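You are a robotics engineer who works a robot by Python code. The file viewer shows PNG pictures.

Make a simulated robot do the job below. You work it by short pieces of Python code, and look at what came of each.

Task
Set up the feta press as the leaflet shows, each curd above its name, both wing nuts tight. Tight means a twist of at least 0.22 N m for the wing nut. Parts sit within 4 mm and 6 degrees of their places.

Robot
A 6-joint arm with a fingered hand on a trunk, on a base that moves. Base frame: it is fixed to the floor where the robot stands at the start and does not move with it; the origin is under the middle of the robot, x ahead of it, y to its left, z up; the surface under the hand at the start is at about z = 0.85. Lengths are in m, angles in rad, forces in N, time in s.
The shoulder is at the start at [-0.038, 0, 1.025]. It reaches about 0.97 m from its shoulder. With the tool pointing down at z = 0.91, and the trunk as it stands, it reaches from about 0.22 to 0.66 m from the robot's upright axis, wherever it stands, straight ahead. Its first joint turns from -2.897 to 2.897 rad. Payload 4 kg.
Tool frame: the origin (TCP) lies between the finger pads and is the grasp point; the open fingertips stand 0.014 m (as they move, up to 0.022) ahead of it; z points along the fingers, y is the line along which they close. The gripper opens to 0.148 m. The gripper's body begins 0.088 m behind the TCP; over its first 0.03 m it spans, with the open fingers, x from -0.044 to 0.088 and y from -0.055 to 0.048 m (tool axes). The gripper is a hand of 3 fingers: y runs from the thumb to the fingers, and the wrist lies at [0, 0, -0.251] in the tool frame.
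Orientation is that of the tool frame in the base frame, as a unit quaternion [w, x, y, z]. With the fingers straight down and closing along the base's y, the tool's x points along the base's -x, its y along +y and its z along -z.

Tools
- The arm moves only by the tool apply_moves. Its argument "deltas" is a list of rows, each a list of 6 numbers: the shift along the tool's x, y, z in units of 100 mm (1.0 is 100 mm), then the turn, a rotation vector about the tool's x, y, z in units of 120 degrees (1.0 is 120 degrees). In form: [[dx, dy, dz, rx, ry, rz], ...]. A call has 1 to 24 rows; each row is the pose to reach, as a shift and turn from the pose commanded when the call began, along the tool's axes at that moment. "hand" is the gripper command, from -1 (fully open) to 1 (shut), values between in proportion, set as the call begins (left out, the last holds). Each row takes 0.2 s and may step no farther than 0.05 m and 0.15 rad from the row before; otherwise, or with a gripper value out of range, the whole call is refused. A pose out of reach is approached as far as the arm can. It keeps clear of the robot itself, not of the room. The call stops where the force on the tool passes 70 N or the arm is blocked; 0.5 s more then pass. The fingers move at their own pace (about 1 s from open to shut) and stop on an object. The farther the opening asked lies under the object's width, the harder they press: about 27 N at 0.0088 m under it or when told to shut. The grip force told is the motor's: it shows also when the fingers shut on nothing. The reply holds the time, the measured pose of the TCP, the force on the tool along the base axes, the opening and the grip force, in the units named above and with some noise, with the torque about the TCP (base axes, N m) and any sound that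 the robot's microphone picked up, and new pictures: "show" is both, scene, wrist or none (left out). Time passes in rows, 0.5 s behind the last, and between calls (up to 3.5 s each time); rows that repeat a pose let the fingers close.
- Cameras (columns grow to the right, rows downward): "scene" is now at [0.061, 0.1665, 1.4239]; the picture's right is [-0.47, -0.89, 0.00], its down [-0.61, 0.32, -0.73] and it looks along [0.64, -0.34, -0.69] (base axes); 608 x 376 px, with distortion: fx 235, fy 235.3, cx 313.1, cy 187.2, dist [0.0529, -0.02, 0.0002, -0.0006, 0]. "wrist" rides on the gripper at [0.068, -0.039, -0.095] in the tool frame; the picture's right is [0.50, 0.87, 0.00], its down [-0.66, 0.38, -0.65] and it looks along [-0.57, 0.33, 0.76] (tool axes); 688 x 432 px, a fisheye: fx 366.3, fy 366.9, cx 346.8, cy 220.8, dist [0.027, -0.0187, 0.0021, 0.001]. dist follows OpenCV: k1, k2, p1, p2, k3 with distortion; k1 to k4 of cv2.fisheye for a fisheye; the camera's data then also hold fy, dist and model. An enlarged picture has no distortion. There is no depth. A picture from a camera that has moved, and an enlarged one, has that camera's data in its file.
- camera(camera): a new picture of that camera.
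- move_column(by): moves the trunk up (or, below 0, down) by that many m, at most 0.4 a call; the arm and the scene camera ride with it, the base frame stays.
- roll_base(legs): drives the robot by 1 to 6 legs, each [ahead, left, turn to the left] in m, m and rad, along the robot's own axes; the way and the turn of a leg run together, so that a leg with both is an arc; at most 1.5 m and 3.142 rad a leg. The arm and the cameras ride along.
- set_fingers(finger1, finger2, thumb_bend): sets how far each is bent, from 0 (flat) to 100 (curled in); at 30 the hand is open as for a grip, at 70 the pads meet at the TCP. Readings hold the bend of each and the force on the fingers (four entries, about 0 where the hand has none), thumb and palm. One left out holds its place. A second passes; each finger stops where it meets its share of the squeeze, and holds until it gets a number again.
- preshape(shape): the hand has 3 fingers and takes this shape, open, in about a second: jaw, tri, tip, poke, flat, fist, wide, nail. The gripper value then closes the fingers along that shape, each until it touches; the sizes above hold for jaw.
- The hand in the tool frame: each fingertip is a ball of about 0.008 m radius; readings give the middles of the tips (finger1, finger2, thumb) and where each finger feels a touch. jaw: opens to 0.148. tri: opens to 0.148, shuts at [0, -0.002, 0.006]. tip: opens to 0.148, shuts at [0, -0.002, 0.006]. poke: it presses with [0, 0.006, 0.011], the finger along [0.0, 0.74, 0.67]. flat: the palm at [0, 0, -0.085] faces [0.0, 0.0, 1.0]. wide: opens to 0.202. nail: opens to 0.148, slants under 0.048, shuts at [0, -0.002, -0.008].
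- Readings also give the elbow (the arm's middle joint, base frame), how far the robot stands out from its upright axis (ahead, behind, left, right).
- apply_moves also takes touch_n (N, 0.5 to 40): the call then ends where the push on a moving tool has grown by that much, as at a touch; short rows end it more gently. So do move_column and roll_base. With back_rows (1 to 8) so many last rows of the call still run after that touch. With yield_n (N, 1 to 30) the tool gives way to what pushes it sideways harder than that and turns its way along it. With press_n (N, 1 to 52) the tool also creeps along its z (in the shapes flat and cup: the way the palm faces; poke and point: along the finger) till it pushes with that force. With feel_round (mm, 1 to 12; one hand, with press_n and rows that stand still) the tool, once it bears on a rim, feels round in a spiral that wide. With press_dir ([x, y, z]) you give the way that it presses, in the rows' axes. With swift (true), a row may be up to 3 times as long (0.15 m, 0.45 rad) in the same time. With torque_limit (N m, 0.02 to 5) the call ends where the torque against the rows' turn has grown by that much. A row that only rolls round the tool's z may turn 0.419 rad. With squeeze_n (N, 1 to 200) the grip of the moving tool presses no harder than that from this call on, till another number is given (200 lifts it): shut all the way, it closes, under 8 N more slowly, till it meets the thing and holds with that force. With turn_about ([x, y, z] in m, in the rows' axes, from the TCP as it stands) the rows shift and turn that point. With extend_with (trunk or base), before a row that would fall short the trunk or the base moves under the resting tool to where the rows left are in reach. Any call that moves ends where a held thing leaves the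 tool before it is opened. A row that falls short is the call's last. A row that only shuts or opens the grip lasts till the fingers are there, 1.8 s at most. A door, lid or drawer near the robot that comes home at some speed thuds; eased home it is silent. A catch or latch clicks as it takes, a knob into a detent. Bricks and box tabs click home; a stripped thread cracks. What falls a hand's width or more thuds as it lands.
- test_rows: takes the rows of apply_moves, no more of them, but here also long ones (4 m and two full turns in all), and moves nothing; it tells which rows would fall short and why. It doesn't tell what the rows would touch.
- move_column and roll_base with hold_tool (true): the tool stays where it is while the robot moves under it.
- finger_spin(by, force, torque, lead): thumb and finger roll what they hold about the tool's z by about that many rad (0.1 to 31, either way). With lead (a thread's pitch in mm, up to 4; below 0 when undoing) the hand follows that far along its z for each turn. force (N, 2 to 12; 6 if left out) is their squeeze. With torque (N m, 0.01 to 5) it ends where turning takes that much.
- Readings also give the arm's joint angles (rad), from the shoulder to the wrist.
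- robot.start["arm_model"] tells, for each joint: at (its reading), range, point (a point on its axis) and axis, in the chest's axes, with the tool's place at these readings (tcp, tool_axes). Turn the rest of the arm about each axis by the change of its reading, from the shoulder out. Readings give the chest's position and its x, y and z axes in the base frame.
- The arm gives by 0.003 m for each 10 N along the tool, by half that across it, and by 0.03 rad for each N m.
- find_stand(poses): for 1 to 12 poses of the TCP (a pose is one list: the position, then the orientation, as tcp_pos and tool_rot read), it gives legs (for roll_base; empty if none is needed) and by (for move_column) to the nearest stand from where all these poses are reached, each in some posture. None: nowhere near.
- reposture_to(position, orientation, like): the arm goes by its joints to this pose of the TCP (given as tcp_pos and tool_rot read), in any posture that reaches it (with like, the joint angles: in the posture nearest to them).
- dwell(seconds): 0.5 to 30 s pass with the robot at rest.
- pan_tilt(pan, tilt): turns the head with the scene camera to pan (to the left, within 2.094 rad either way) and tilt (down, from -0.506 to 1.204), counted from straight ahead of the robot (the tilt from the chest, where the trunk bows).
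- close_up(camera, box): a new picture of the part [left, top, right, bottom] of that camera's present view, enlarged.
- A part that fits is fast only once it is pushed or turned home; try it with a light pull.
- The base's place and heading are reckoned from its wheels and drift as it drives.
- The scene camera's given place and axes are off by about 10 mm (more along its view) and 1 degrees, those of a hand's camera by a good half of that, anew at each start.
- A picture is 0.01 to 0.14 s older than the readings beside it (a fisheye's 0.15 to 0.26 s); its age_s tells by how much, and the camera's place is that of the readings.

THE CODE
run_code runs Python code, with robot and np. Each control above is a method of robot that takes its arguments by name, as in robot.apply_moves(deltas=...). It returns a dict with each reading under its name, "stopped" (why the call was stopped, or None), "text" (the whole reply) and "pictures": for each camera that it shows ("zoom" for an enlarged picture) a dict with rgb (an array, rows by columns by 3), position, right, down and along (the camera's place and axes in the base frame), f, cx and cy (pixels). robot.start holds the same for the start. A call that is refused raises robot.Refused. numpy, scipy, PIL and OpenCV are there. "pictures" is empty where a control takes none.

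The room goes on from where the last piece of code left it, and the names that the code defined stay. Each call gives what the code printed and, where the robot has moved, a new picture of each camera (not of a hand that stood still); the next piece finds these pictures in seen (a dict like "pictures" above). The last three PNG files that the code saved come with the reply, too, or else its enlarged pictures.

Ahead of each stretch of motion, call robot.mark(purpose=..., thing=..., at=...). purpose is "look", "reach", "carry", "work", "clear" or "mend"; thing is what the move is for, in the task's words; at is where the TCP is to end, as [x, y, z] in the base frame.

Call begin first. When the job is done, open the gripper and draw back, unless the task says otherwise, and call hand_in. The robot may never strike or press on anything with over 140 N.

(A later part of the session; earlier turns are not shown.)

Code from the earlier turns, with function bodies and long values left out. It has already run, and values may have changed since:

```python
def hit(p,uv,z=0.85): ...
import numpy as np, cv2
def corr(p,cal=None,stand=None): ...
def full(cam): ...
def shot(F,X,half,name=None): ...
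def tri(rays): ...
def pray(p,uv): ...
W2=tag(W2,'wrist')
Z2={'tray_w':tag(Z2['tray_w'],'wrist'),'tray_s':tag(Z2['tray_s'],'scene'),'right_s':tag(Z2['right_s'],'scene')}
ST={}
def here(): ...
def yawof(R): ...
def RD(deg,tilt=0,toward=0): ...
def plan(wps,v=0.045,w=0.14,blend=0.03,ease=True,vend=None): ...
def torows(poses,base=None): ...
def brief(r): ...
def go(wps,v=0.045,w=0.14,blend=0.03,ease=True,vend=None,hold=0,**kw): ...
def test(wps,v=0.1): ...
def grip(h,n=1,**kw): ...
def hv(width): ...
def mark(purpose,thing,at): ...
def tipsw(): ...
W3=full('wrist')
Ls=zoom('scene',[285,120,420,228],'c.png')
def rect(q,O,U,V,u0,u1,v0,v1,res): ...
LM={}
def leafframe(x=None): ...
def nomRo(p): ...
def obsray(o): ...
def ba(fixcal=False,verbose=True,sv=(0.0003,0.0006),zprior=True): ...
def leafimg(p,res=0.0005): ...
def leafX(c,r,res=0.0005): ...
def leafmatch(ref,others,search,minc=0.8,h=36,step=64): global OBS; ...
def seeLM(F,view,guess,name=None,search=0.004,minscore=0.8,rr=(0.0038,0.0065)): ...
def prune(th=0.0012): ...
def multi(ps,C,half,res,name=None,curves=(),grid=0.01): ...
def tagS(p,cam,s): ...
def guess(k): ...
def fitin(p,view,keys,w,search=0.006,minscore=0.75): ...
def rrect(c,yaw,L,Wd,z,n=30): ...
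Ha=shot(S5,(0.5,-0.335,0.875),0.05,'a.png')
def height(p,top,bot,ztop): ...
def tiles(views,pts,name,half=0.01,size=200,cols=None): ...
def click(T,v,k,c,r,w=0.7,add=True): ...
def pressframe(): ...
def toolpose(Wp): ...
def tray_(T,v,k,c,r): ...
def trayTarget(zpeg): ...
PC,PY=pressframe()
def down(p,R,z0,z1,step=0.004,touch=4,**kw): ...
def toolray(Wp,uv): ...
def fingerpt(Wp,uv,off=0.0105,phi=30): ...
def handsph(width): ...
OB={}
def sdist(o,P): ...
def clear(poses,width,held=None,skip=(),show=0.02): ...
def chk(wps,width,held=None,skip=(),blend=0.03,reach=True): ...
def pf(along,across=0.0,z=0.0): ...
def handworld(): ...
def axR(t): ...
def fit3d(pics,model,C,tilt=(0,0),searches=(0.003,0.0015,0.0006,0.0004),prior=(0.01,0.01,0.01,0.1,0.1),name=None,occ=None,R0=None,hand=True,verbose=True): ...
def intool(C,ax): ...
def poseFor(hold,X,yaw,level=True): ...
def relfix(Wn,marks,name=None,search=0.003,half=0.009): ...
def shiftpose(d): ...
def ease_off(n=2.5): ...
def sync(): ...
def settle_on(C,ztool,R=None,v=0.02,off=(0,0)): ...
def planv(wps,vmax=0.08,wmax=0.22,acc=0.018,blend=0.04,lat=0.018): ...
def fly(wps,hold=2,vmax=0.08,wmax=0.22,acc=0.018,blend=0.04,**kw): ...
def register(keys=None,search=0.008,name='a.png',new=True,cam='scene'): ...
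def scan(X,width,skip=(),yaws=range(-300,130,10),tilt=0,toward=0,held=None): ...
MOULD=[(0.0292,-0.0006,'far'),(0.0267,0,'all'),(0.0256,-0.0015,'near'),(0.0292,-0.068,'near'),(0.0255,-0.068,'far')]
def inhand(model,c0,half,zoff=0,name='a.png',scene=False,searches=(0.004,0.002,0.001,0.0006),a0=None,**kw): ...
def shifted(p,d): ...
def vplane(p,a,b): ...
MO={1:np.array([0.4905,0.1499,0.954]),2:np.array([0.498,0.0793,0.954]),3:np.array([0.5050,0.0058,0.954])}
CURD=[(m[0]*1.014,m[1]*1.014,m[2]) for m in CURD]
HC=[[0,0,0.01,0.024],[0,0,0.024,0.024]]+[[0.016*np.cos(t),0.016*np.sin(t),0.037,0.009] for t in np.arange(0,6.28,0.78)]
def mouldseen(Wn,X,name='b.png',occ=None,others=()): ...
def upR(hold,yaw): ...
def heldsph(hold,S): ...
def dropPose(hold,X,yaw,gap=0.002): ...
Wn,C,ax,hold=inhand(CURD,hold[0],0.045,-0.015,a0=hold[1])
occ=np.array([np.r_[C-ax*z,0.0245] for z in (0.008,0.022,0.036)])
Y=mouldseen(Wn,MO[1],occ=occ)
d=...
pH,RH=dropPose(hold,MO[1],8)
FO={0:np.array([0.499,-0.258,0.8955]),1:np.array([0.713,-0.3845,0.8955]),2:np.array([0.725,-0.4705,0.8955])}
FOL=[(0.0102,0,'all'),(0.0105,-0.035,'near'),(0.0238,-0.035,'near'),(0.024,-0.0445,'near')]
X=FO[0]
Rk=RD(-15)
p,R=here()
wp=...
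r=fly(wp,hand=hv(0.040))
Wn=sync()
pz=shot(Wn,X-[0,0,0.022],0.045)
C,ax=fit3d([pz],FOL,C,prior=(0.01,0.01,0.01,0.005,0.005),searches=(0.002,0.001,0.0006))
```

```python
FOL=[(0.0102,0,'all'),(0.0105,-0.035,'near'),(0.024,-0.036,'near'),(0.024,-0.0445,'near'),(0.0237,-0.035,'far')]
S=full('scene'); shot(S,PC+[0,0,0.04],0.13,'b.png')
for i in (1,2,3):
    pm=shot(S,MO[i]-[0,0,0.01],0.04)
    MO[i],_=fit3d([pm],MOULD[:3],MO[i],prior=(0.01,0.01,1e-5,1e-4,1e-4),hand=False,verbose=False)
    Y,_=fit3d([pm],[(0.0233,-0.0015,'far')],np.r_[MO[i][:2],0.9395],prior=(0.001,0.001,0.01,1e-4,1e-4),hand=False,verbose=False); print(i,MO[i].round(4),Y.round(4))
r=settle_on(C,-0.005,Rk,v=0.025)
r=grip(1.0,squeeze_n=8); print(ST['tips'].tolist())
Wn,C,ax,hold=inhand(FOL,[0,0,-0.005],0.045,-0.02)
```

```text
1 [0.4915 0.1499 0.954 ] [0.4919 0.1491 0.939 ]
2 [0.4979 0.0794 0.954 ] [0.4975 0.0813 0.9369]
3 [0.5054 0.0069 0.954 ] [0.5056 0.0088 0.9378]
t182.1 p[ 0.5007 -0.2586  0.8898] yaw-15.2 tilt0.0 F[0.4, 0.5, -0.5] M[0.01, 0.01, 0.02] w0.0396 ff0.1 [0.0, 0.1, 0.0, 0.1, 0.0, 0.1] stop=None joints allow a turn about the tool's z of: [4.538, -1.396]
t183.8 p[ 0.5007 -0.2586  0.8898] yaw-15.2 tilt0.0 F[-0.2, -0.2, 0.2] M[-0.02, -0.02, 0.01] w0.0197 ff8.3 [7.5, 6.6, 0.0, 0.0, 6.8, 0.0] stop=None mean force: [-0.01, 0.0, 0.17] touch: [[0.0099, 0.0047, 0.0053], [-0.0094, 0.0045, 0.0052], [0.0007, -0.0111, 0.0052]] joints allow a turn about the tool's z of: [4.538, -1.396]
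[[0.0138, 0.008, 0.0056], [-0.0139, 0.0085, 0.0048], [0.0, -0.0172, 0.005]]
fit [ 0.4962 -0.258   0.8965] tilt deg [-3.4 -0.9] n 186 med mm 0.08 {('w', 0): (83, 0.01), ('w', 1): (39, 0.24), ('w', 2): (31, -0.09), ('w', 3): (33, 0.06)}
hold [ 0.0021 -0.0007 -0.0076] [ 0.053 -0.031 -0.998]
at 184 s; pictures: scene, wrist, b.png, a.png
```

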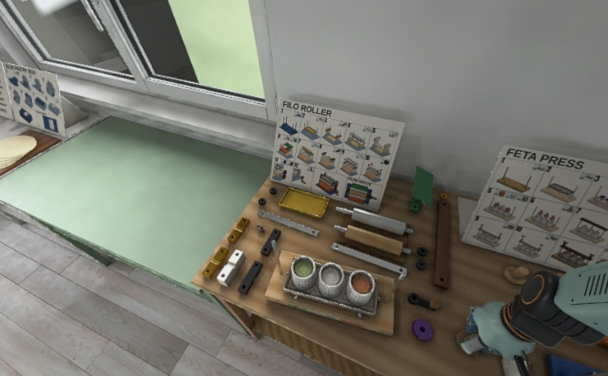

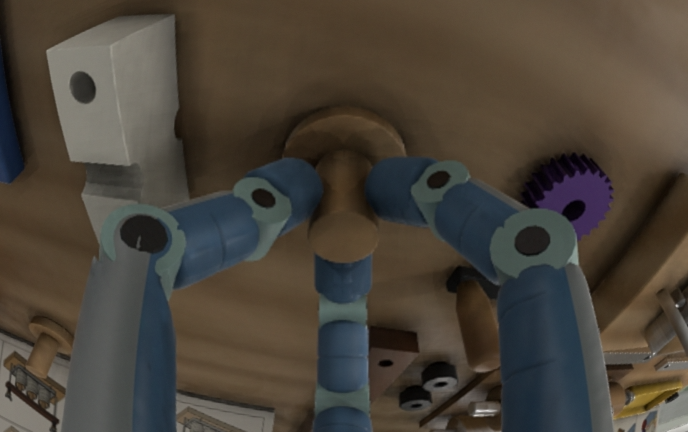

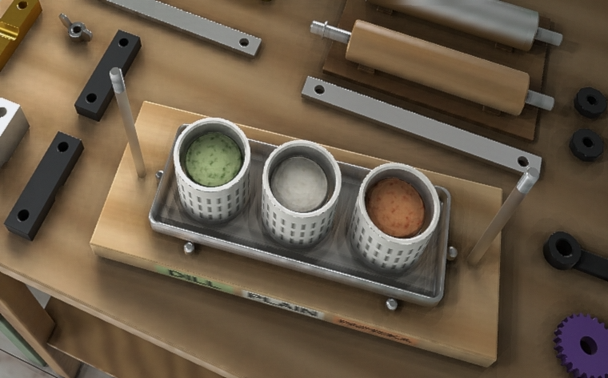

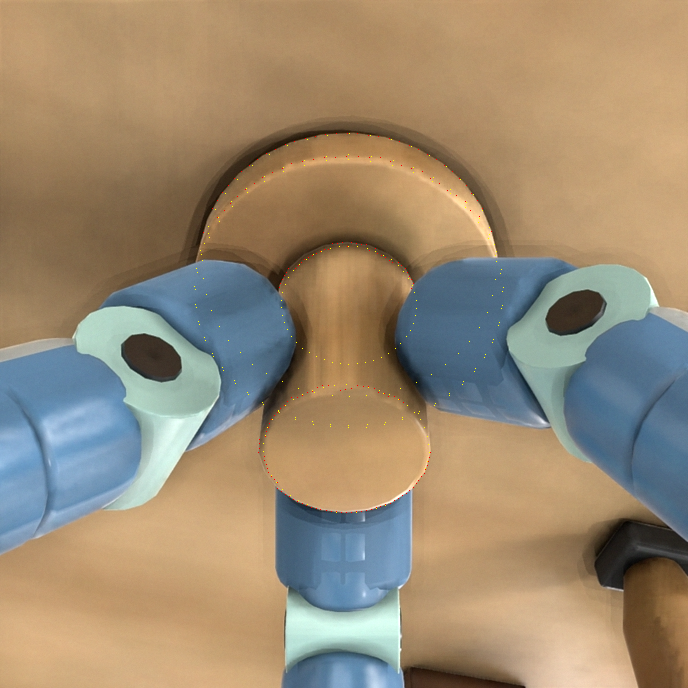

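```python
p,R=here(); pz2=shot(Wn,p+R@[0,0,0.015],0.04)
for rs in (0.0102,0.0104,0.0106):
  for rd in (0.024,0.0243):
    M=[(rs,0,'all'),(0.0107,-0.035,'near'),(rd,-0.036,'near'),(rd,-0.0445,'near'),(rd-0.0003,-0.035,'far')]
    C,ax=fit3d([pz2],M,p+R@[0,0,-0.005],searches=(0.002,0.001,0.0006),verbose=False); print(rs,rd,[x.round(4) for x in intool(C,ax)])
```

```text
0.0102 0.024 [array([ 0.0021, -0.0007, -0.0077]), array([ 0.052 , -0.0226, -0.9984])]
0.0102 0.0243 [array([ 0.002 , -0.0006, -0.0075]), array([ 0.0578, -0.0271, -0.998 ])]
0.0104 0.024 [array([ 0.0012, -0.0001, -0.0065]), array([ 0.035 , -0.0208, -0.9992])]
0.0104 0.0243 [array([ 0.001 , -0.0001, -0.0064]), array([ 0.043 , -0.0191, -0.9989])]
0.0106 0.024 [array([ 0.0004,  0.0002, -0.0058]), array([ 0.0231, -0.0089, -0.9997])]
0.0106 0.0243 [array([ 0.0002,  0.0003, -0.0055]), array([ 0.0296, -0.0113, -0.9995])]
at 184 s; pictures: 685_zoom.png
```

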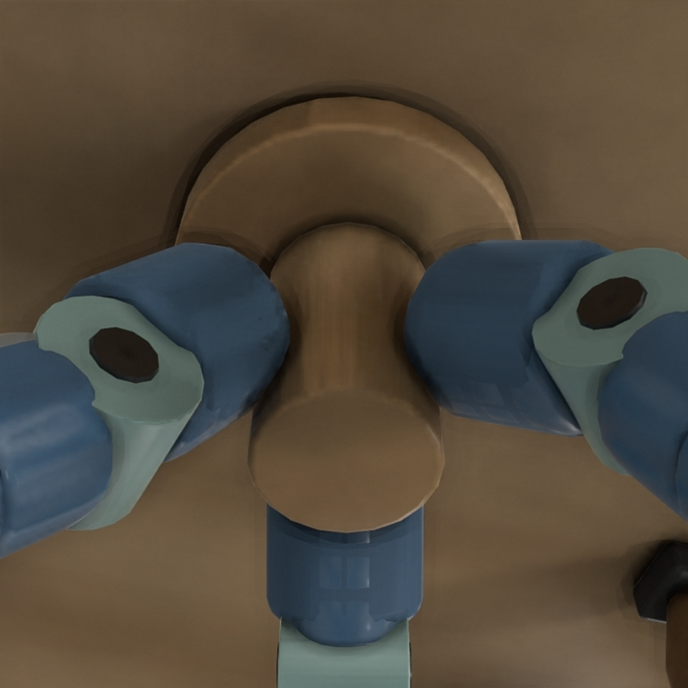

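```python
FOL=[(0.0109,-0.0005,'far'),(0.0105,0,'near'),(0.0109,-0.035,'near'),(0.0238,-0.036,'near'),(0.0238,-0.0445,'near')]
Wn,C,ax,hold=inhand(FOL,[0,0,-0.005],0.04,-0.02,name=None,searches=(0.002,0.001,0.0006),prior=(0.01,0.01,0.01,0.02,0.02))
HF=[[0,0,0.01,0.011],[0,0,0.024,0.011]]+[[0.018*np.cos(t),0.018*np.sin(t),0.04,0.0065] for t in np.arange(0,6.28,0.5)]
def carry_follower(i,m,yaw,via,name):
    global hold
    del OB[f'fol{i}'],OB[f'fol{i}s']
    p,R=here(); pH,RH=poseFor(hold,np.r_[MO[m][:2],1.009],yaw)
    wp=[(p+[0,0,0.08],R)]+via+[(pH+[0,-0.003 if m<3 else 0.004,0.115],RH),(pH+[0,0,0.04],RH),(pH,RH)]
    chk(wp,0.02,held=heldsph(hold,HF),blend=0.04)
    mark('carry',name,np.r_[MO[m][:2],0.98])
    r=fly(wp,vmax=0.075)
    Wn,C,ax,hold=inhand(FOL,hold[0],0.04,-0.02,a0=hold[1],searches=(0.003,0.002,0.001,0.0006),prior=(0.01,0.01,0.01,0.02,0.02))
    occ=np.array([np.r_[C-ax*0.04+0.017*np.array([np.cos(t),np.sin(t),0]),0.009] for t in np.arange(0,6.28,0.4)]+[np.r_[C-ax*0.04,0.015]])
    Y=mouldseen(Wn,MO[m],occ=occ); print('mould seen - map',(Y-MO[m]).round(4))
    d=relfix(Wn,{'pFL':(LM['pFL'],'peg'),'pFR':(LM['pFR'],'peg'),'s1b':(LM['s1b'],'hole'),'s1a':(LM['s1a'],'hole'),'s2a':(LM['s2a'],'hole'),'bb':(LM['bb'],'hole'),'gear':(LM['gear'],'hole')},None,search=0.005)
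    print('foot - mould (seen)',(C-ax*0.045-Y).round(4),' by marks',(C-d-ax*0.045-MO[m]).round(4)); return Y-MO[m],d
dY,d=carry_follower(0,1,5.7,[((0.50,-0.17,1.125),RD(-8))],'first follower')
```

```text
fit [ 0.4981 -0.2577  0.8949] tilt deg [-1.  -0.2] n 172 med mm 0.05 {('w', 0): (43, -0.01), ('w', 1): (28, 0.14), ('w', 2): (39, -0.04), ('w', 3): (29, 0.04), ('w', 4): (33, 0.06)}
hold [ 0.0003  0.0001 -0.006 ] [ 0.015 -0.009 -1.   ]
clear mm (of 84): {'mL': (9.5, 83)}
every row is in reach
rows 20 k 1 t187.9 p[0.4913 0.1499 1.0031] yaw5.7 tilt1.1 F[0.4, -1.3, 0.0] M[0.01, -0.02, -0.01] w0.019 ff8.0 [6.7, 6.3, 0.0, 0.1, 6.7, 0.0] stop=None mean force: [0.17, 0.11, -0.57] touch: [[0.0088, 0.0052, 0.0059], [-0.0088, 0.006, 0.0063], [0.0002, -0.0119, 0.0049]] joints allow a turn about the tool's z of: [3.665, -2.269]
fit [0.4918 0.1511 1.0089] tilt deg [1.5 1.5] n 171 med mm 0.07 {('w', 0): (33, -0.13), ('w', 1): (32, -0.02), ('w', 2): (39, -0.02), ('w', 3): (33, -0.21), ('w', 4): (34, 0.07)}
hold [-0.001   0.0006 -0.0055] [-0.014  0.011 -1.   ]
fit [0.4915 0.1498 0.9544] tilt deg [-0.1 -0. ] n 103 med mm 0.11 {('w', 0): (12, 0.09), ('w', 1): (30, 0.03), ('w', 2): (31, 0.05), ('w', 3): (30, -0.05)}
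mould seen - map [-0.     -0.0002  0.0004]
relfix mm [ 0.27  0.2  -0.28] ['pFL [-0.1 -0.3  0. ] s0.82 ', 's1b [0.5 0.7 0. ] s0.90 ', 's1a [0.7 1.  0. ] s0.83 ', 's2a [0.9 0.3 0. ] s0.41 NO', 'bb [ 0.1 -0.   0. ] s0.92 ']
foot - mould (seen) [-0.0009  0.0001  0.0096]  by marks [-0.0011 -0.0002  0.0102]
at 188 s; pictures: scene, wrist, a.png, b.png
```

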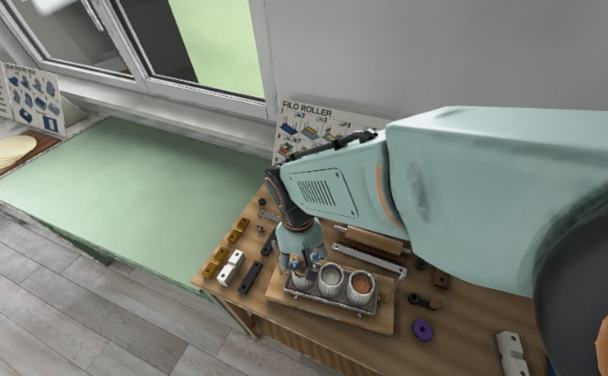

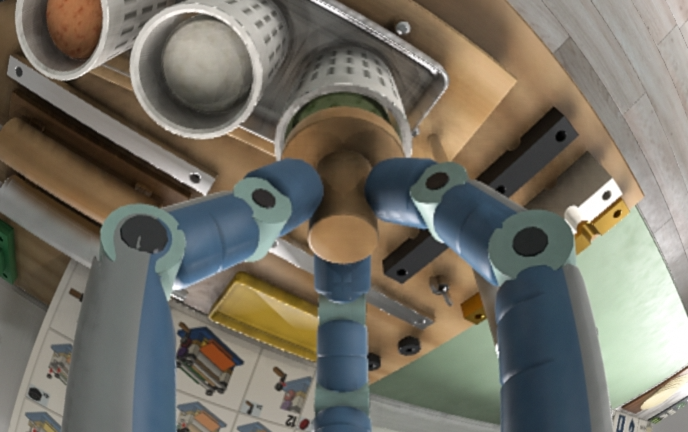

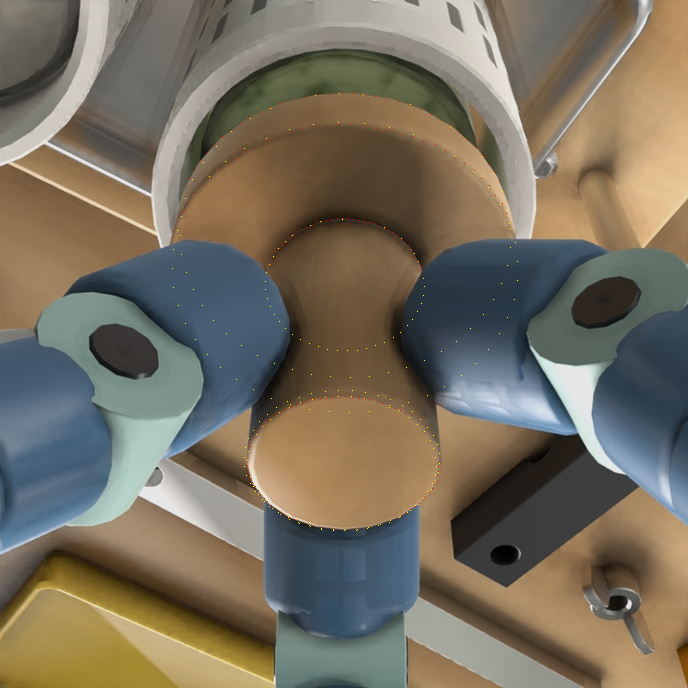

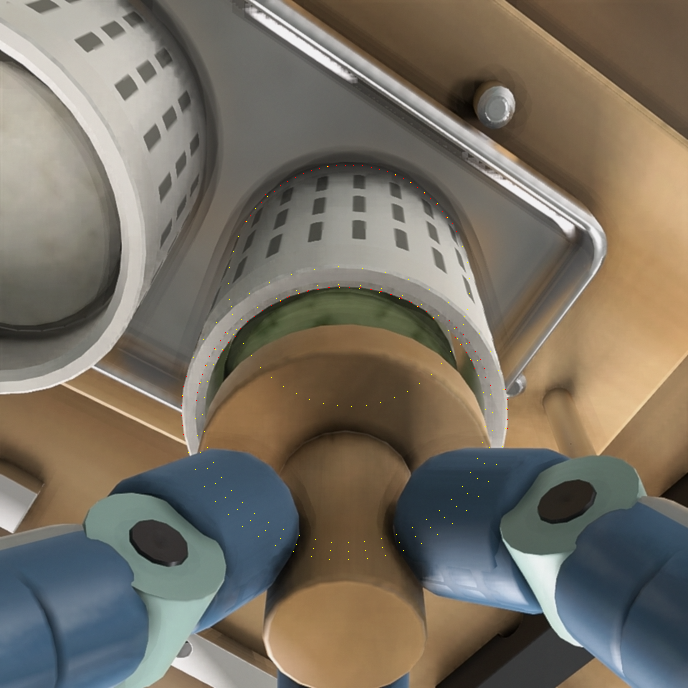

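```python
def set_follower(m,yaw,dd):
    global hold
    shiftpose(dd); foot=hold[0]-hold[1]*0.045; h=(np.array([foot[0]*0.7,foot[1]*0.7,hold[0][2]]),np.array([0,0,-1.]))
    pH,RH=poseFor(h,np.r_[MO[m][:2],0.9835],yaw); print(pH)
    r=down(pH,RH,here()[0][2]-0.003,pH[2]-0.002,0.004,2.5)
    Wn,C,ax,h=inhand(FOL,hold[0],0.04,-0.02,searches=(0.003,0.002,0.001,0.0006),prior=(0.01,0.01,0.01,0.02,0.02)); return r
r=set_follower(1,5.7,(dY+d)/2)
```

```text
[0.49127792 0.14983427 0.97798808]
t190.1 p[0.4919 0.1497 0.9775] yaw5.7 tilt0.4 F[0.1, 0.2, 0.7] M[0.0, 0.02, -0.01] w0.019 ff7.9 [7.0, 6.7, 0.1, 0.0, 7.2, 0.0] stop=stopped in row 8: the force on the tool changed by as much as was asked; the commanded pose now lies on the row's line, as far along as the tool got touch: [[0.0088, 0.0053, 0.0057], [-0.0082, 0.0054, 0.0058], [0.0003, -0.0111, 0.0051]] joints allow a turn about the tool's z of: [3.665, -2.269] stopped in row 8: the force on the tool changed by as much as was asked; the commanded pose now lies on the row's line, as far along as the tool got
fit [0.4906 0.15   0.9827] tilt deg [0.4 0.4] n 162 med mm 0.1 {('w', 0): (35, -0.01), ('w', 1): (31, 0.0), ('w', 2): (39, 0.02), ('w', 3): (33, 0.35), ('w', 4): (24, -0.11)}
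hold [-0.0009  0.0006 -0.0051] [-0.004  0.011 -1.   ]
at 190 s; pictures: scene, wrist, a.png
```

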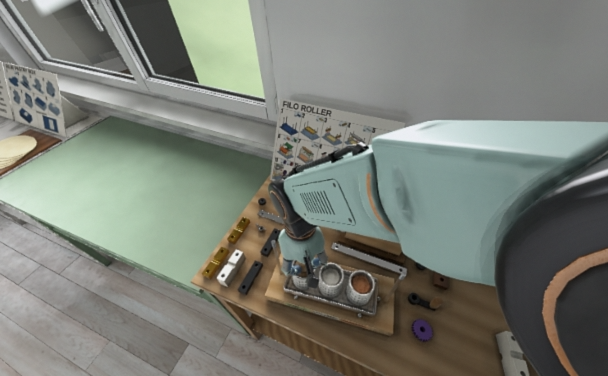

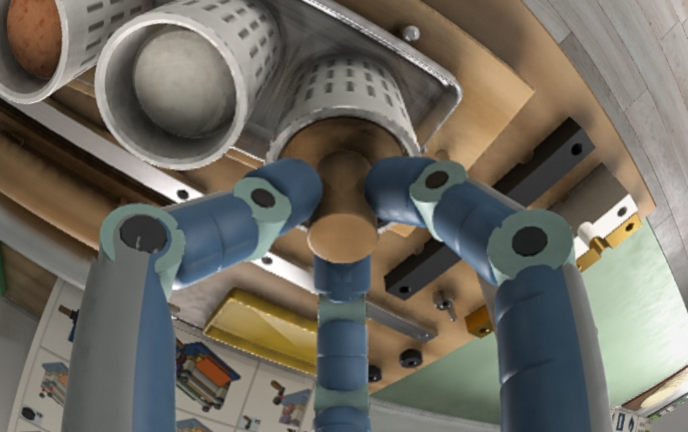

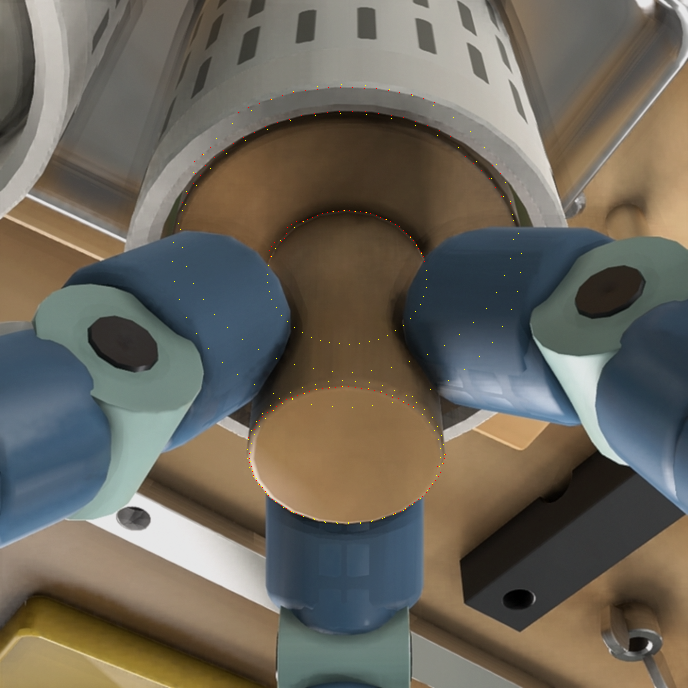

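```python
OB['fL']=('cyl',*MO[1][:2],0.011,0.9,0.984)
def reach_follower(i,yaw,via,name):
    global Wn,C,ax,Rk
    X=FO[i]; Rk=RD(yaw); p,R=here()
    wp=[(p+[0,0,0.06],R)]+via+[(X+[-0.01,0.01,0.11],Rk),(X+[0,0,0.03],Rk)]
    chk(wp+[(X-[0,0,0.004],Rk)],[0.04],blend=0.04,skip=(f'fol{i}s',))
    mark('reach',name,X-[0,0,0.004])
    r=fly(wp,pre=1,hand=hv(0.040))
    Wn=sync(); pz=shot(Wn,X-[0,0,0.022],0.045)
    C,ax=fit3d([pz],FOL+[(0.0235,-0.035,'far')],X,name='a.png',prior=(0.01,0.01,0.01,0.002,0.002),searches=(0.005,0.003,0.002,0.001,0.0006)); print(intool(C,ax))
p,R=here()
reach_follower(1,-30,[(p+[0.03,-0.03,0.125],RD(0)),((0.62,-0.15,1.08),RD(-15))],'second follower')
```

```text
clear mm (of 97): {'fL': (6.9, 0), 'fol1': (18.4, 96), 'mL': (19.6, 0)}
every row is in reach
rows 20 k 1 t195.1 p[ 0.7165 -0.383   0.9259] yaw-29.6 tilt0.4 F[0.4, -0.4, 0.2] M[-0.01, -0.01, 0.0] w0.0405 ff0.1 [0.0, 0.0, 0.0, 0.1, 0.0, 0.0] stop=None mean force: [-0.06, -0.07, -0.28] joints allow a turn about the tool's z of: [4.363, -1.571]
fit [ 0.7136 -0.3855  0.8942] tilt deg [-0. -0.] n 230 med mm 0.13 {('w', 0): (51, -0.01), ('w', 1): (38, -0.13), ('w', 2): (38, 0.14), ('w', 3): (31, 0.04), ('w', 4): (34, 0.0), ('w', 5): (38, 0.45)}
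(array([ 0.00120439, -0.00217764,  0.03163364]), array([-0.00317584,  0.00373494, -0.99998798]))
at 195 s; pictures: scene, wrist, a.png
```

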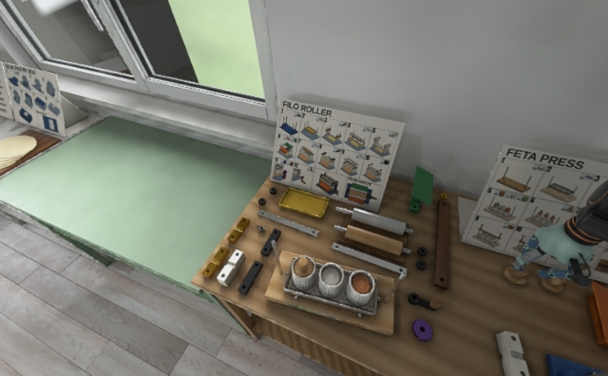

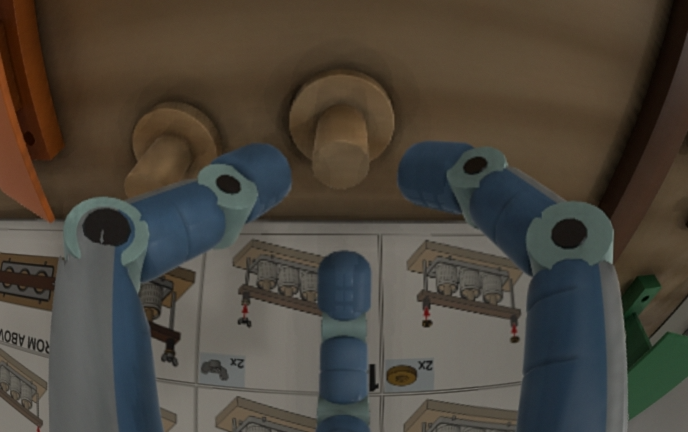

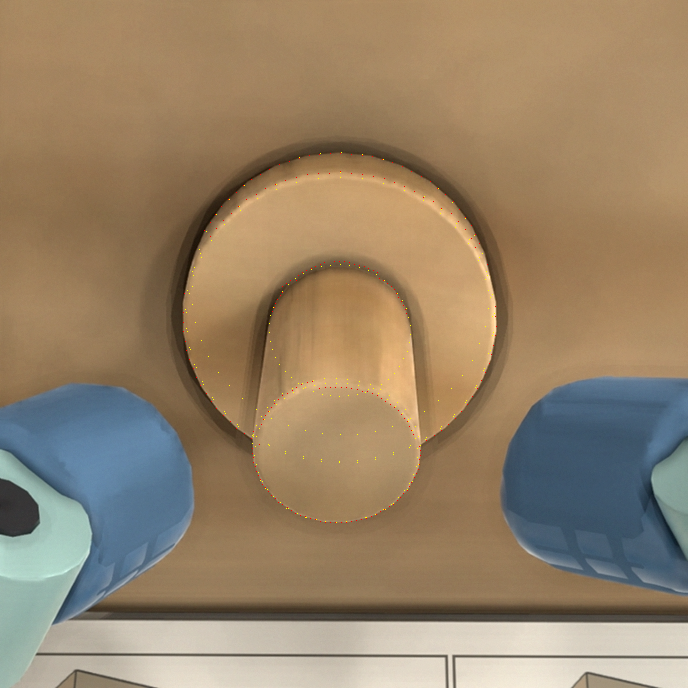

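```python
def grab_follower():
    global hold
    r=settle_on(C,-0.005,Rk,v=0.025); r=grip(1.0,squeeze_n=8)
    Wn,C_,ax,hold=inhand(FOL,[0,0,-0.005],0.04,-0.02,name=None,searches=(0.003,0.002,0.001,0.0006),prior=(0.01,0.01,0.01,0.005,0.005))
    hold=(hold[0],np.array([0,0,-1.]))
grab_follower()
dY,d=carry_follower(1,2,-10,[((0.62,-0.2,1.10),RD(-20))],'second follower')
```

```text
t196.2 p[ 0.7153 -0.3851  0.8903] yaw-30.2 tilt0.1 F[-0.2, 0.0, 0.6] M[-0.02, 0.02, -0.01] w0.0405 ff0.1 [0.0, 0.1, 0.0, 0.0, 0.0, 0.1] stop=None joints allow a turn about the tool's z of: [4.363, -1.571]
t197.7 p[ 0.7154 -0.3852  0.8906] yaw-30.2 tilt0.1 F[-0.3, -0.2, -0.2] M[0.01, -0.03, 0.04] w0.0185 ff7.9 [7.2, 7.3, 0.0, 0.0, 7.0, 0.0] stop=None mean force: [-0.24, 0.06, -0.05] touch: [[0.0075, 0.0047, 0.0066], [-0.0102, 0.006, 0.0048], [-0.0003, -0.0122, 0.0059]] joints allow a turn about the tool's z of: [4.363, -1.571]
fit [ 0.7164 -0.3851  0.8953] tilt deg [-0.  -0.1] n 160 med mm 0.08 {('w', 0): (36, 0.0), ('w', 1): (23, 0.11), ('w', 2): (36, 0.13), ('w', 3): (31, -0.03), ('w', 4): (34, 0.02)}
hold [-0.0015 -0.0004 -0.0043] [ 0.    -0.005 -1.   ]
clear mm (of 90): {'mM': (8.5, 89)}
every row is in reach
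rows 20 k 1 t201.8 p[0.4949 0.0787 1.0038] yaw-10.1 tilt0.2 F[-0.2, -0.7, 0.4] M[-0.01, -0.02, 0.03] w0.0186 ff8.2 [6.8, 7.2, 0.1, 0.0, 6.4, 0.1] stop=None mean force: [-0.14, 0.16, -0.53] touch: [[0.0083, 0.0046, 0.006], [-0.0096, 0.0054, 0.0044], [0.0, -0.011, 0.006]] joints allow a turn about the tool's z of: [3.491, -2.443]
fit [0.4975 0.0801 1.0075] tilt deg [ 1.2 -0.2] n 173 med mm 0.06 {('w', 0): (33, -0.03), ('w', 1): (39, 0.0), ('w', 2): (37, -0.01), ('w', 3): (30, 0.02), ('w', 4): (34, 0.06)}
hold [-0.0031  0.0005 -0.0042] [-0.023  0.003 -1.   ]
fit [0.496  0.0807 0.9561] tilt deg [-0.  0.] n 113 med mm 0.18 {('w', 0): (12, -0.09), ('w', 1): (36, 0.02), ('w', 2): (33, -0.08), ('w', 3): (32, -0.06)}
mould seen - map [-0.0019  0.0013  0.0021]
relfix mm [-1.19  1.54  0.68] ['pFL [-1.1  1.8 -0. ] s0.64 ', 's1b [-3.2  0.1  0. ] s0.29 NO', 's1a [-0.4  2.3  0. ] s0.71 NO', 's2a [-0.4  2.1  0. ] s0.78 ', 'bb [-0.3 -3.5  0. ] s0.01 NO']
foot - mould (seen) [ 0.0006 -0.0005  0.0064]  by marks [-0.0002 -0.0008  0.0079]
at 202 s; pictures: scene, wrist, a.png, b.png
```

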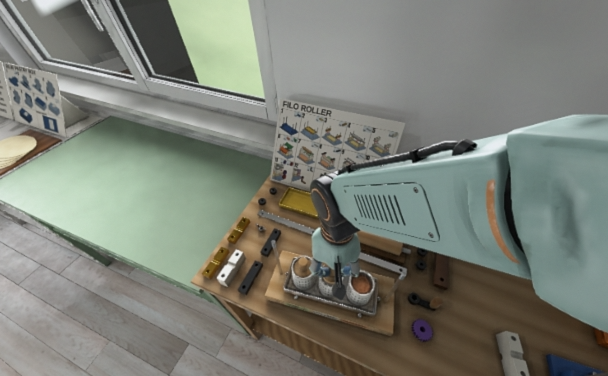

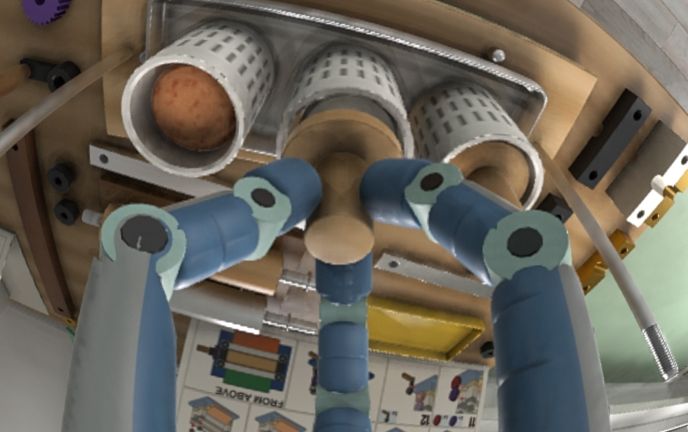

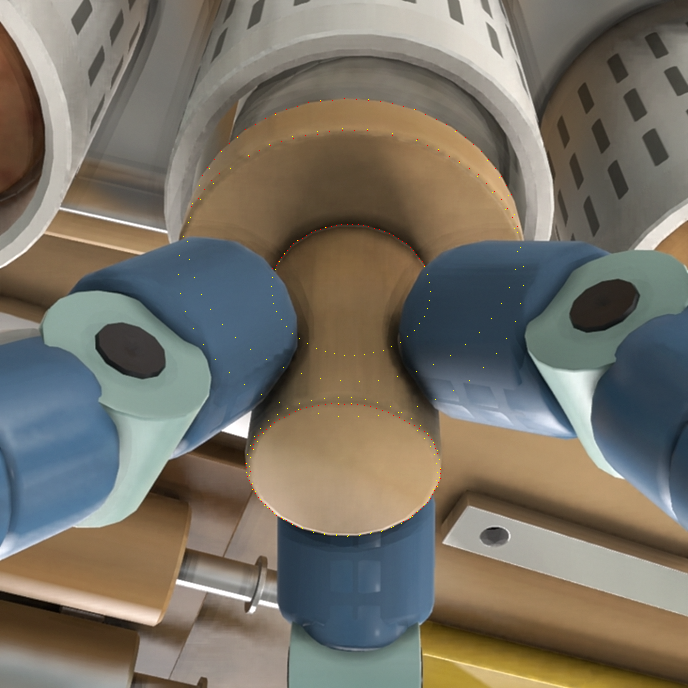

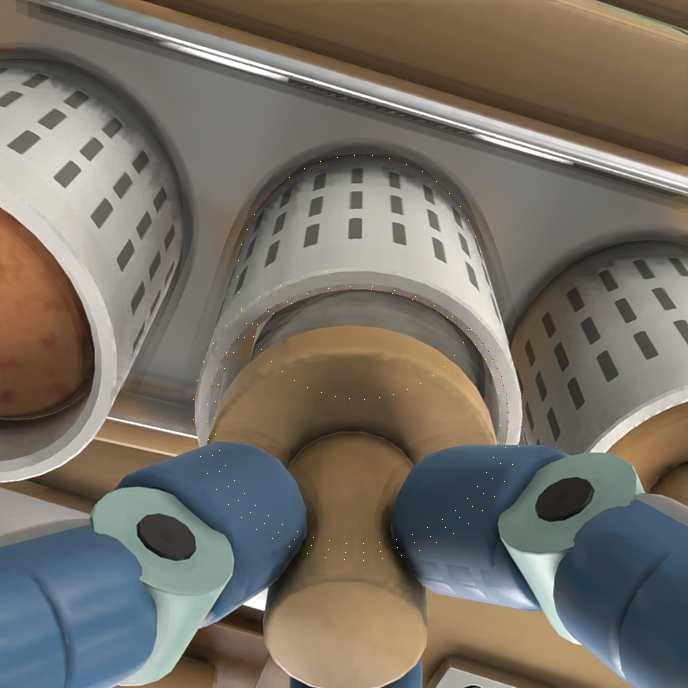

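```python
r=set_follower(2,-10,(dY+d)/2)
z=here()[0][2]; print(z)
if 0.975<z<0.9815:
    OB['fM']=('cyl',*MO[2][:2],0.011,0.9,0.984); p,R=here()
    reach_follower(2,-50,[(p+[0.04,-0.02,0.12],RD(-15)),((0.63,-0.2,1.07),RD(-30))],'third follower')
```

```text
[0.49646052 0.07944279 0.97933508]
t203.7 p[0.4963 0.0787 0.9776] yaw-9.9 tilt0.2 F[-0.6, -0.2, 0.0] M[0.02, 0.01, -0.01] w0.0186 ff8.1 [6.8, 7.3, 0.0, 0.0, 6.3, 0.0] stop=None touch: [[0.0086, 0.0048, 0.0064], [-0.0101, 0.0058, 0.0048], [-0.001, -0.0111, 0.0064]] joints allow a turn about the tool's z of: [3.491, -2.443]
fit [0.4978 0.0795 0.9823] tilt deg [ 1.2 -0.1] n 164 med mm 0.06 {('w', 0): (33, 0.0), ('w', 1): (38, 0.0), ('w', 2): (37, 0.03), ('w', 3): (34, -0.01), ('w', 4): (22, -0.06)}
hold [-0.0032  0.0005 -0.004 ] [-0.023  0.003 -1.   ]
0.9782567664002738
clear mm (of 99): {'fM': (5.7, 0), 'orange': (14.6, 98), 'fol2': (18.4, 98), 'mM': (19.4, 0)}
every row is in reach
rows 21 k 1 t208.7 p[ 0.7244 -0.4731  0.9255] yaw-49.8 tilt0.3 F[-0.4, -0.4, 0.2] M[0.01, 0.02, 0.0] w0.0406 ff0.1 [0.1, 0.0, 0.1, 0.0, 0.0, 0.0] stop=None mean force: [-0.17, 0.1, -0.22] joints allow a turn about the tool's z of: [4.189, -1.745]
fit [ 0.7248 -0.4715  0.8936] tilt deg [0. 0.] n 227 med mm 0.1 {('w', 0): (51, -0.04), ('w', 1): (39, -0.09), ('w', 2): (33, -0.09), ('w', 3): (32, 0.06), ('w', 4): (34, 0.01), ('w', 5): (38, 0.39)}
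(array([0.00010474, 0.00217418, 0.03135627]), array([ 0.00304301, -0.0033973 , -0.9999896 ]))
at 209 s; pictures: scene, wrist, a.png
```

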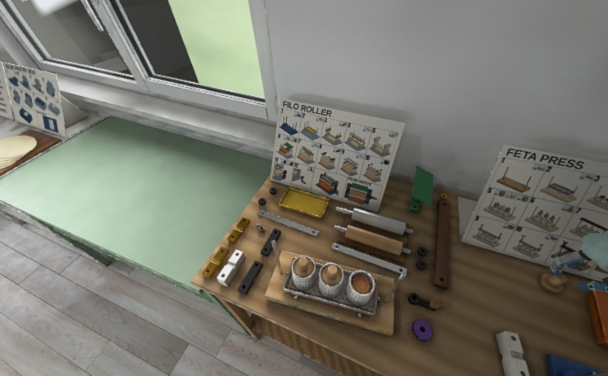

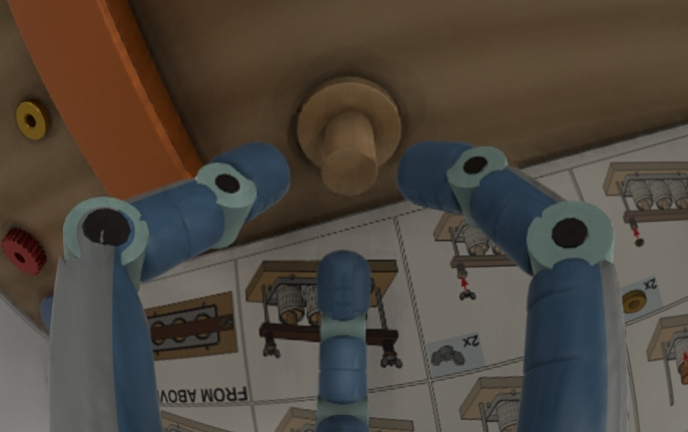

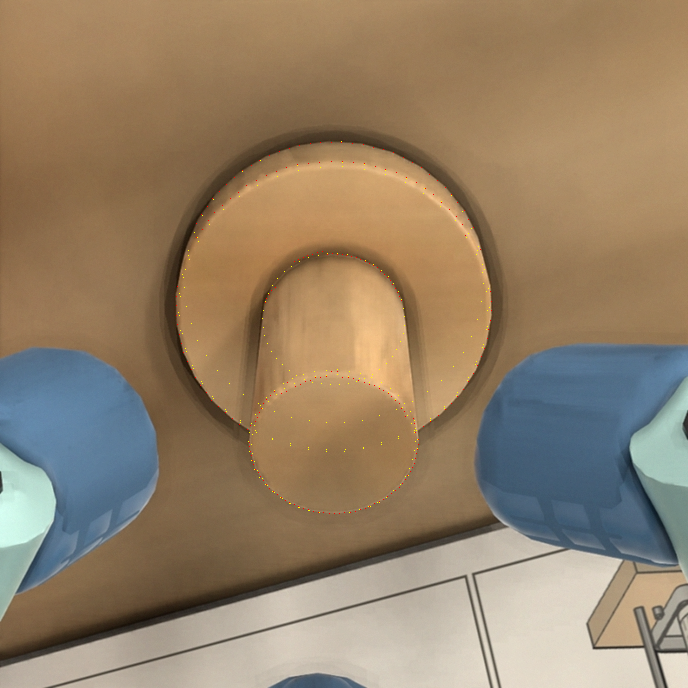

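```python
grab_follower()
dY,d=carry_follower(2,3,-54.3,[((0.63,-0.22,1.11),RD(-52))],'third follower')
```

```text
t209.8 p[ 0.7259 -0.4707  0.8901] yaw-49.8 tilt0.3 F[-0.3, 0.9, -0.6] M[0.02, -0.01, 0.0] w0.0406 ff0.0 [0.0, 0.0, 0.0, 0.1, 0.1, 0.1] stop=None joints allow a turn about the tool's z of: [4.189, -1.745]
t211.5 p[ 0.7259 -0.4707  0.8902] yaw-49.8 tilt0.2 F[-0.2, 0.4, -0.3] M[-0.01, -0.02, -0.02] w0.0188 ff8.3 [7.1, 6.8, 0.0, 0.0, 6.9, 0.0] stop=None mean force: [-0.17, -0.19, 0.12] touch: [[0.0097, 0.0055, 0.006], [-0.009, 0.0062, 0.0048], [0.0018, -0.0099, 0.0054]] joints allow a turn about the tool's z of: [4.189, -1.745]
fit [ 0.7265 -0.4702  0.894 ] tilt deg [-0.   0.1] n 163 med mm 0.06 {('w', 0): (34, -0.01), ('w', 1): (26, 0.27), ('w', 2): (39, -0.04), ('w', 3): (30, 0.06), ('w', 4): (34, 0.04)}
hold [-0.0001  0.0008 -0.0043] [ 0.003 -0.001 -1.   ]
clear mm (of 92): {'mR': (8.5, 91), 'orange': (19.3, 0)}
every row is in reach
rows 20 k 1 t215.6 p[0.5055 0.0067 1.0025] yaw-54.2 tilt0.3 F[0.3, 0.0, 0.3] M[0.01, 0.01, 0.01] w0.0188 ff8.3 [7.0, 6.5, 0.1, 0.0, 6.6, 0.0] stop=None mean force: [0.24, 0.42, -0.23] touch: [[0.0101, 0.0054, 0.006], [-0.0096, 0.0063, 0.0052], [0.0008, -0.01, 0.0053]] joints allow a turn about the tool's z of: [2.793, -2.967]
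fit [0.5063 0.0076 1.0069] tilt deg [0.7 0.4] n 158 med mm 0.08 {('w', 0): (31, -0.01), ('w', 1): (24, 0.0), ('w', 2): (36, -0.04), ('w', 3): (33, -0.32), ('w', 4): (34, 0.08)}
hold [-0.0009  0.002  -0.0035] [-0.006  0.013 -1.   ]
fit [0.5041 0.007  0.9554] tilt deg [-0. -0.] n 116 med mm 0.12 {('w', 0): (15, 0.0), ('w', 1): (37, 0.08), ('w', 2): (33, -0.08), ('w', 3): (31, -0.02)}
mould seen - map [-0.0013  0.0001  0.0014]
relfix mm [-0.87 -0.53  0.07] ['pFR [-1.1 -0.8  0. ] s0.92 ', 's1b [-0.6 -0.3  0. ] s0.86 ', 's1a [-0.7 -0.   0. ] s0.86 ', 's2a [-0.5 -0.7  0. ] s0.78 ', 'gear [-0.8 -0.3  0. ] s0.95 ']
foot - mould (seen) [0.0016 0.0003 0.0065]  by marks [0.0012 0.0009 0.0078]
at 216 s; pictures: scene, wrist, a.png, b.png
```

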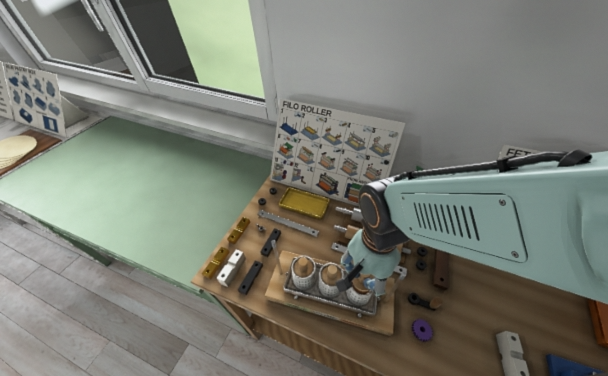

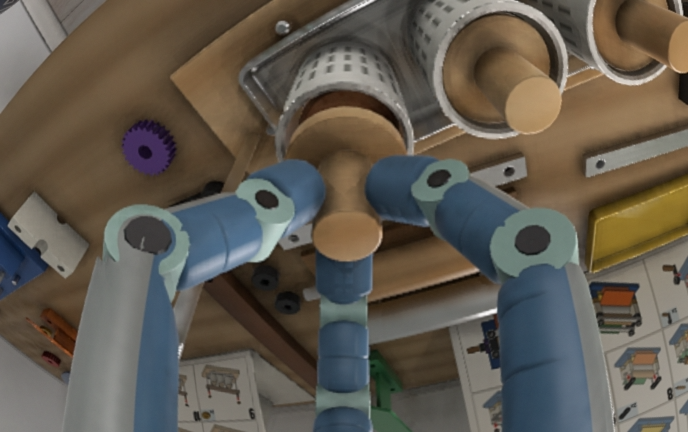

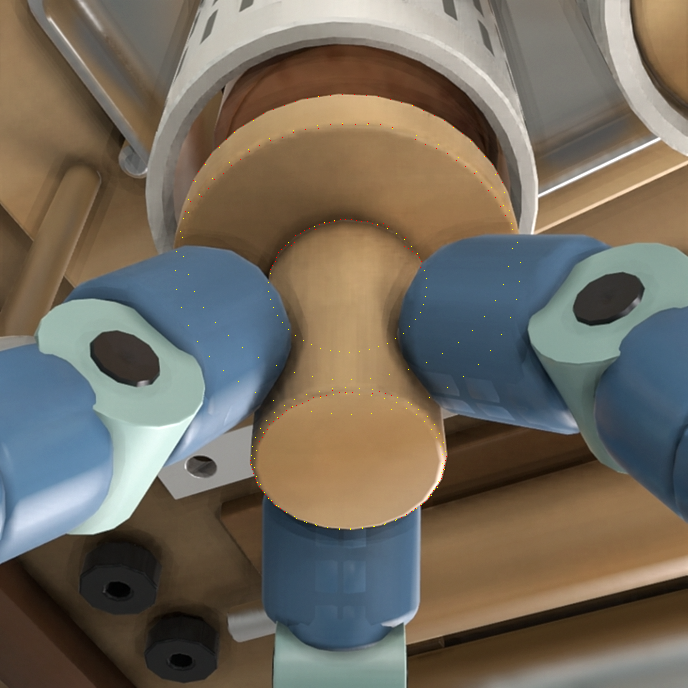

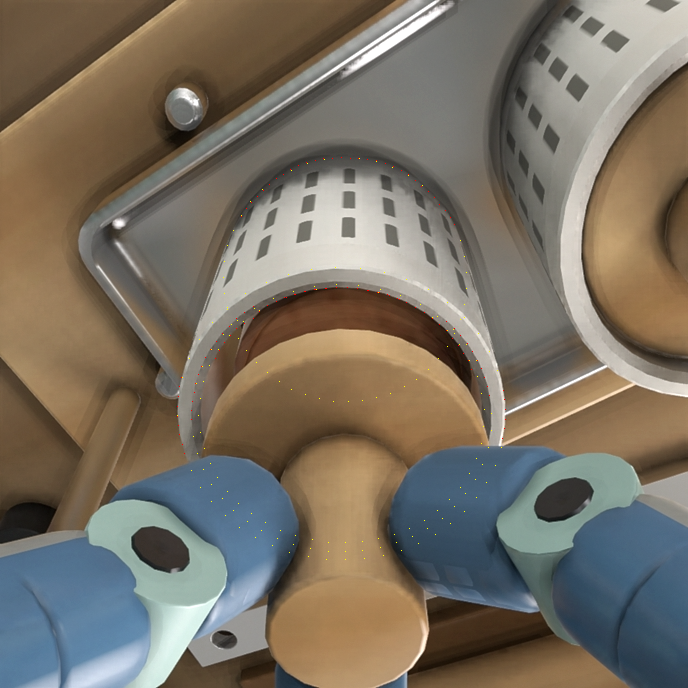

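```python
r=set_follower(3,-54.3,(dY+d)/2)
OB['fR']=('cyl',*MO[3][:2],0.011,0.9,0.984)
BC=(LM['bar1']+LM['bar2'])/2; bu=LM['bar2']-LM['bar1']; BY=np.degrees(np.arctan2(bu[1],bu[0])); print(BC,BY)
Rk=RD(BY); pg=np.r_[BC[:2],0.867]+0.008*Rk[:,1]
OB['rollers']=('box',0.72,0.01,0,0.075,0.125,0.85,0.915)
p,R=here()
wp=[(p+[0,0,0.06],R),(p+[0.05,-0.005,0.11],RD(-45)),((0.68,-0.13,1.05),RD(-15)),(pg+[-0.01,0.004,0.10],Rk),(pg+[0,0,0.03],Rk)]
chk(wp+[(pg,Rk)],[0.04,0.066],blend=0.04)
```

```text
[0.50434206 0.00672715 0.9799502 ]
t217.3 p[0.5037 0.0066 0.9792] yaw-54.2 tilt0.3 F[0.9, 0.1, 0.6] M[-0.02, 0.01, 0.01] w0.0191 ff8.3 [7.4, 7.2, 0.0, 0.0, 6.4, 0.0] stop=None touch: [[0.0103, 0.0064, 0.0062], [-0.0094, 0.006, 0.0048], [0.0011, -0.0104, 0.0043]] joints allow a turn about the tool's z of: [2.793, -2.967]
fit [0.5051 0.0067 0.9834] tilt deg [-1.  -0.9] n 145 med mm 0.14 {('w', 0): (35, 0.0), ('w', 1): (18, 0.07), ('w', 2): (34, -0.15), ('w', 3): (33, 0.09), ('w', 4): (25, -0.23)}
hold [-0.0007  0.0017 -0.004 ] [-0.009 -0.025 -1.   ]
[ 0.76374409 -0.20031008  0.86642101] -1.3411319000061501
clear mm (of 66): {'bar': (-4.3, 65), 'fR': (7.2, 0), 'fM': (7.5, 0), 'leaf': (8.5, 65), 'green': (10.2, 64), 'nutA': (13.1, 65)}
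every row is in reach
at 217 s; pictures: scene, wrist, a.png
```

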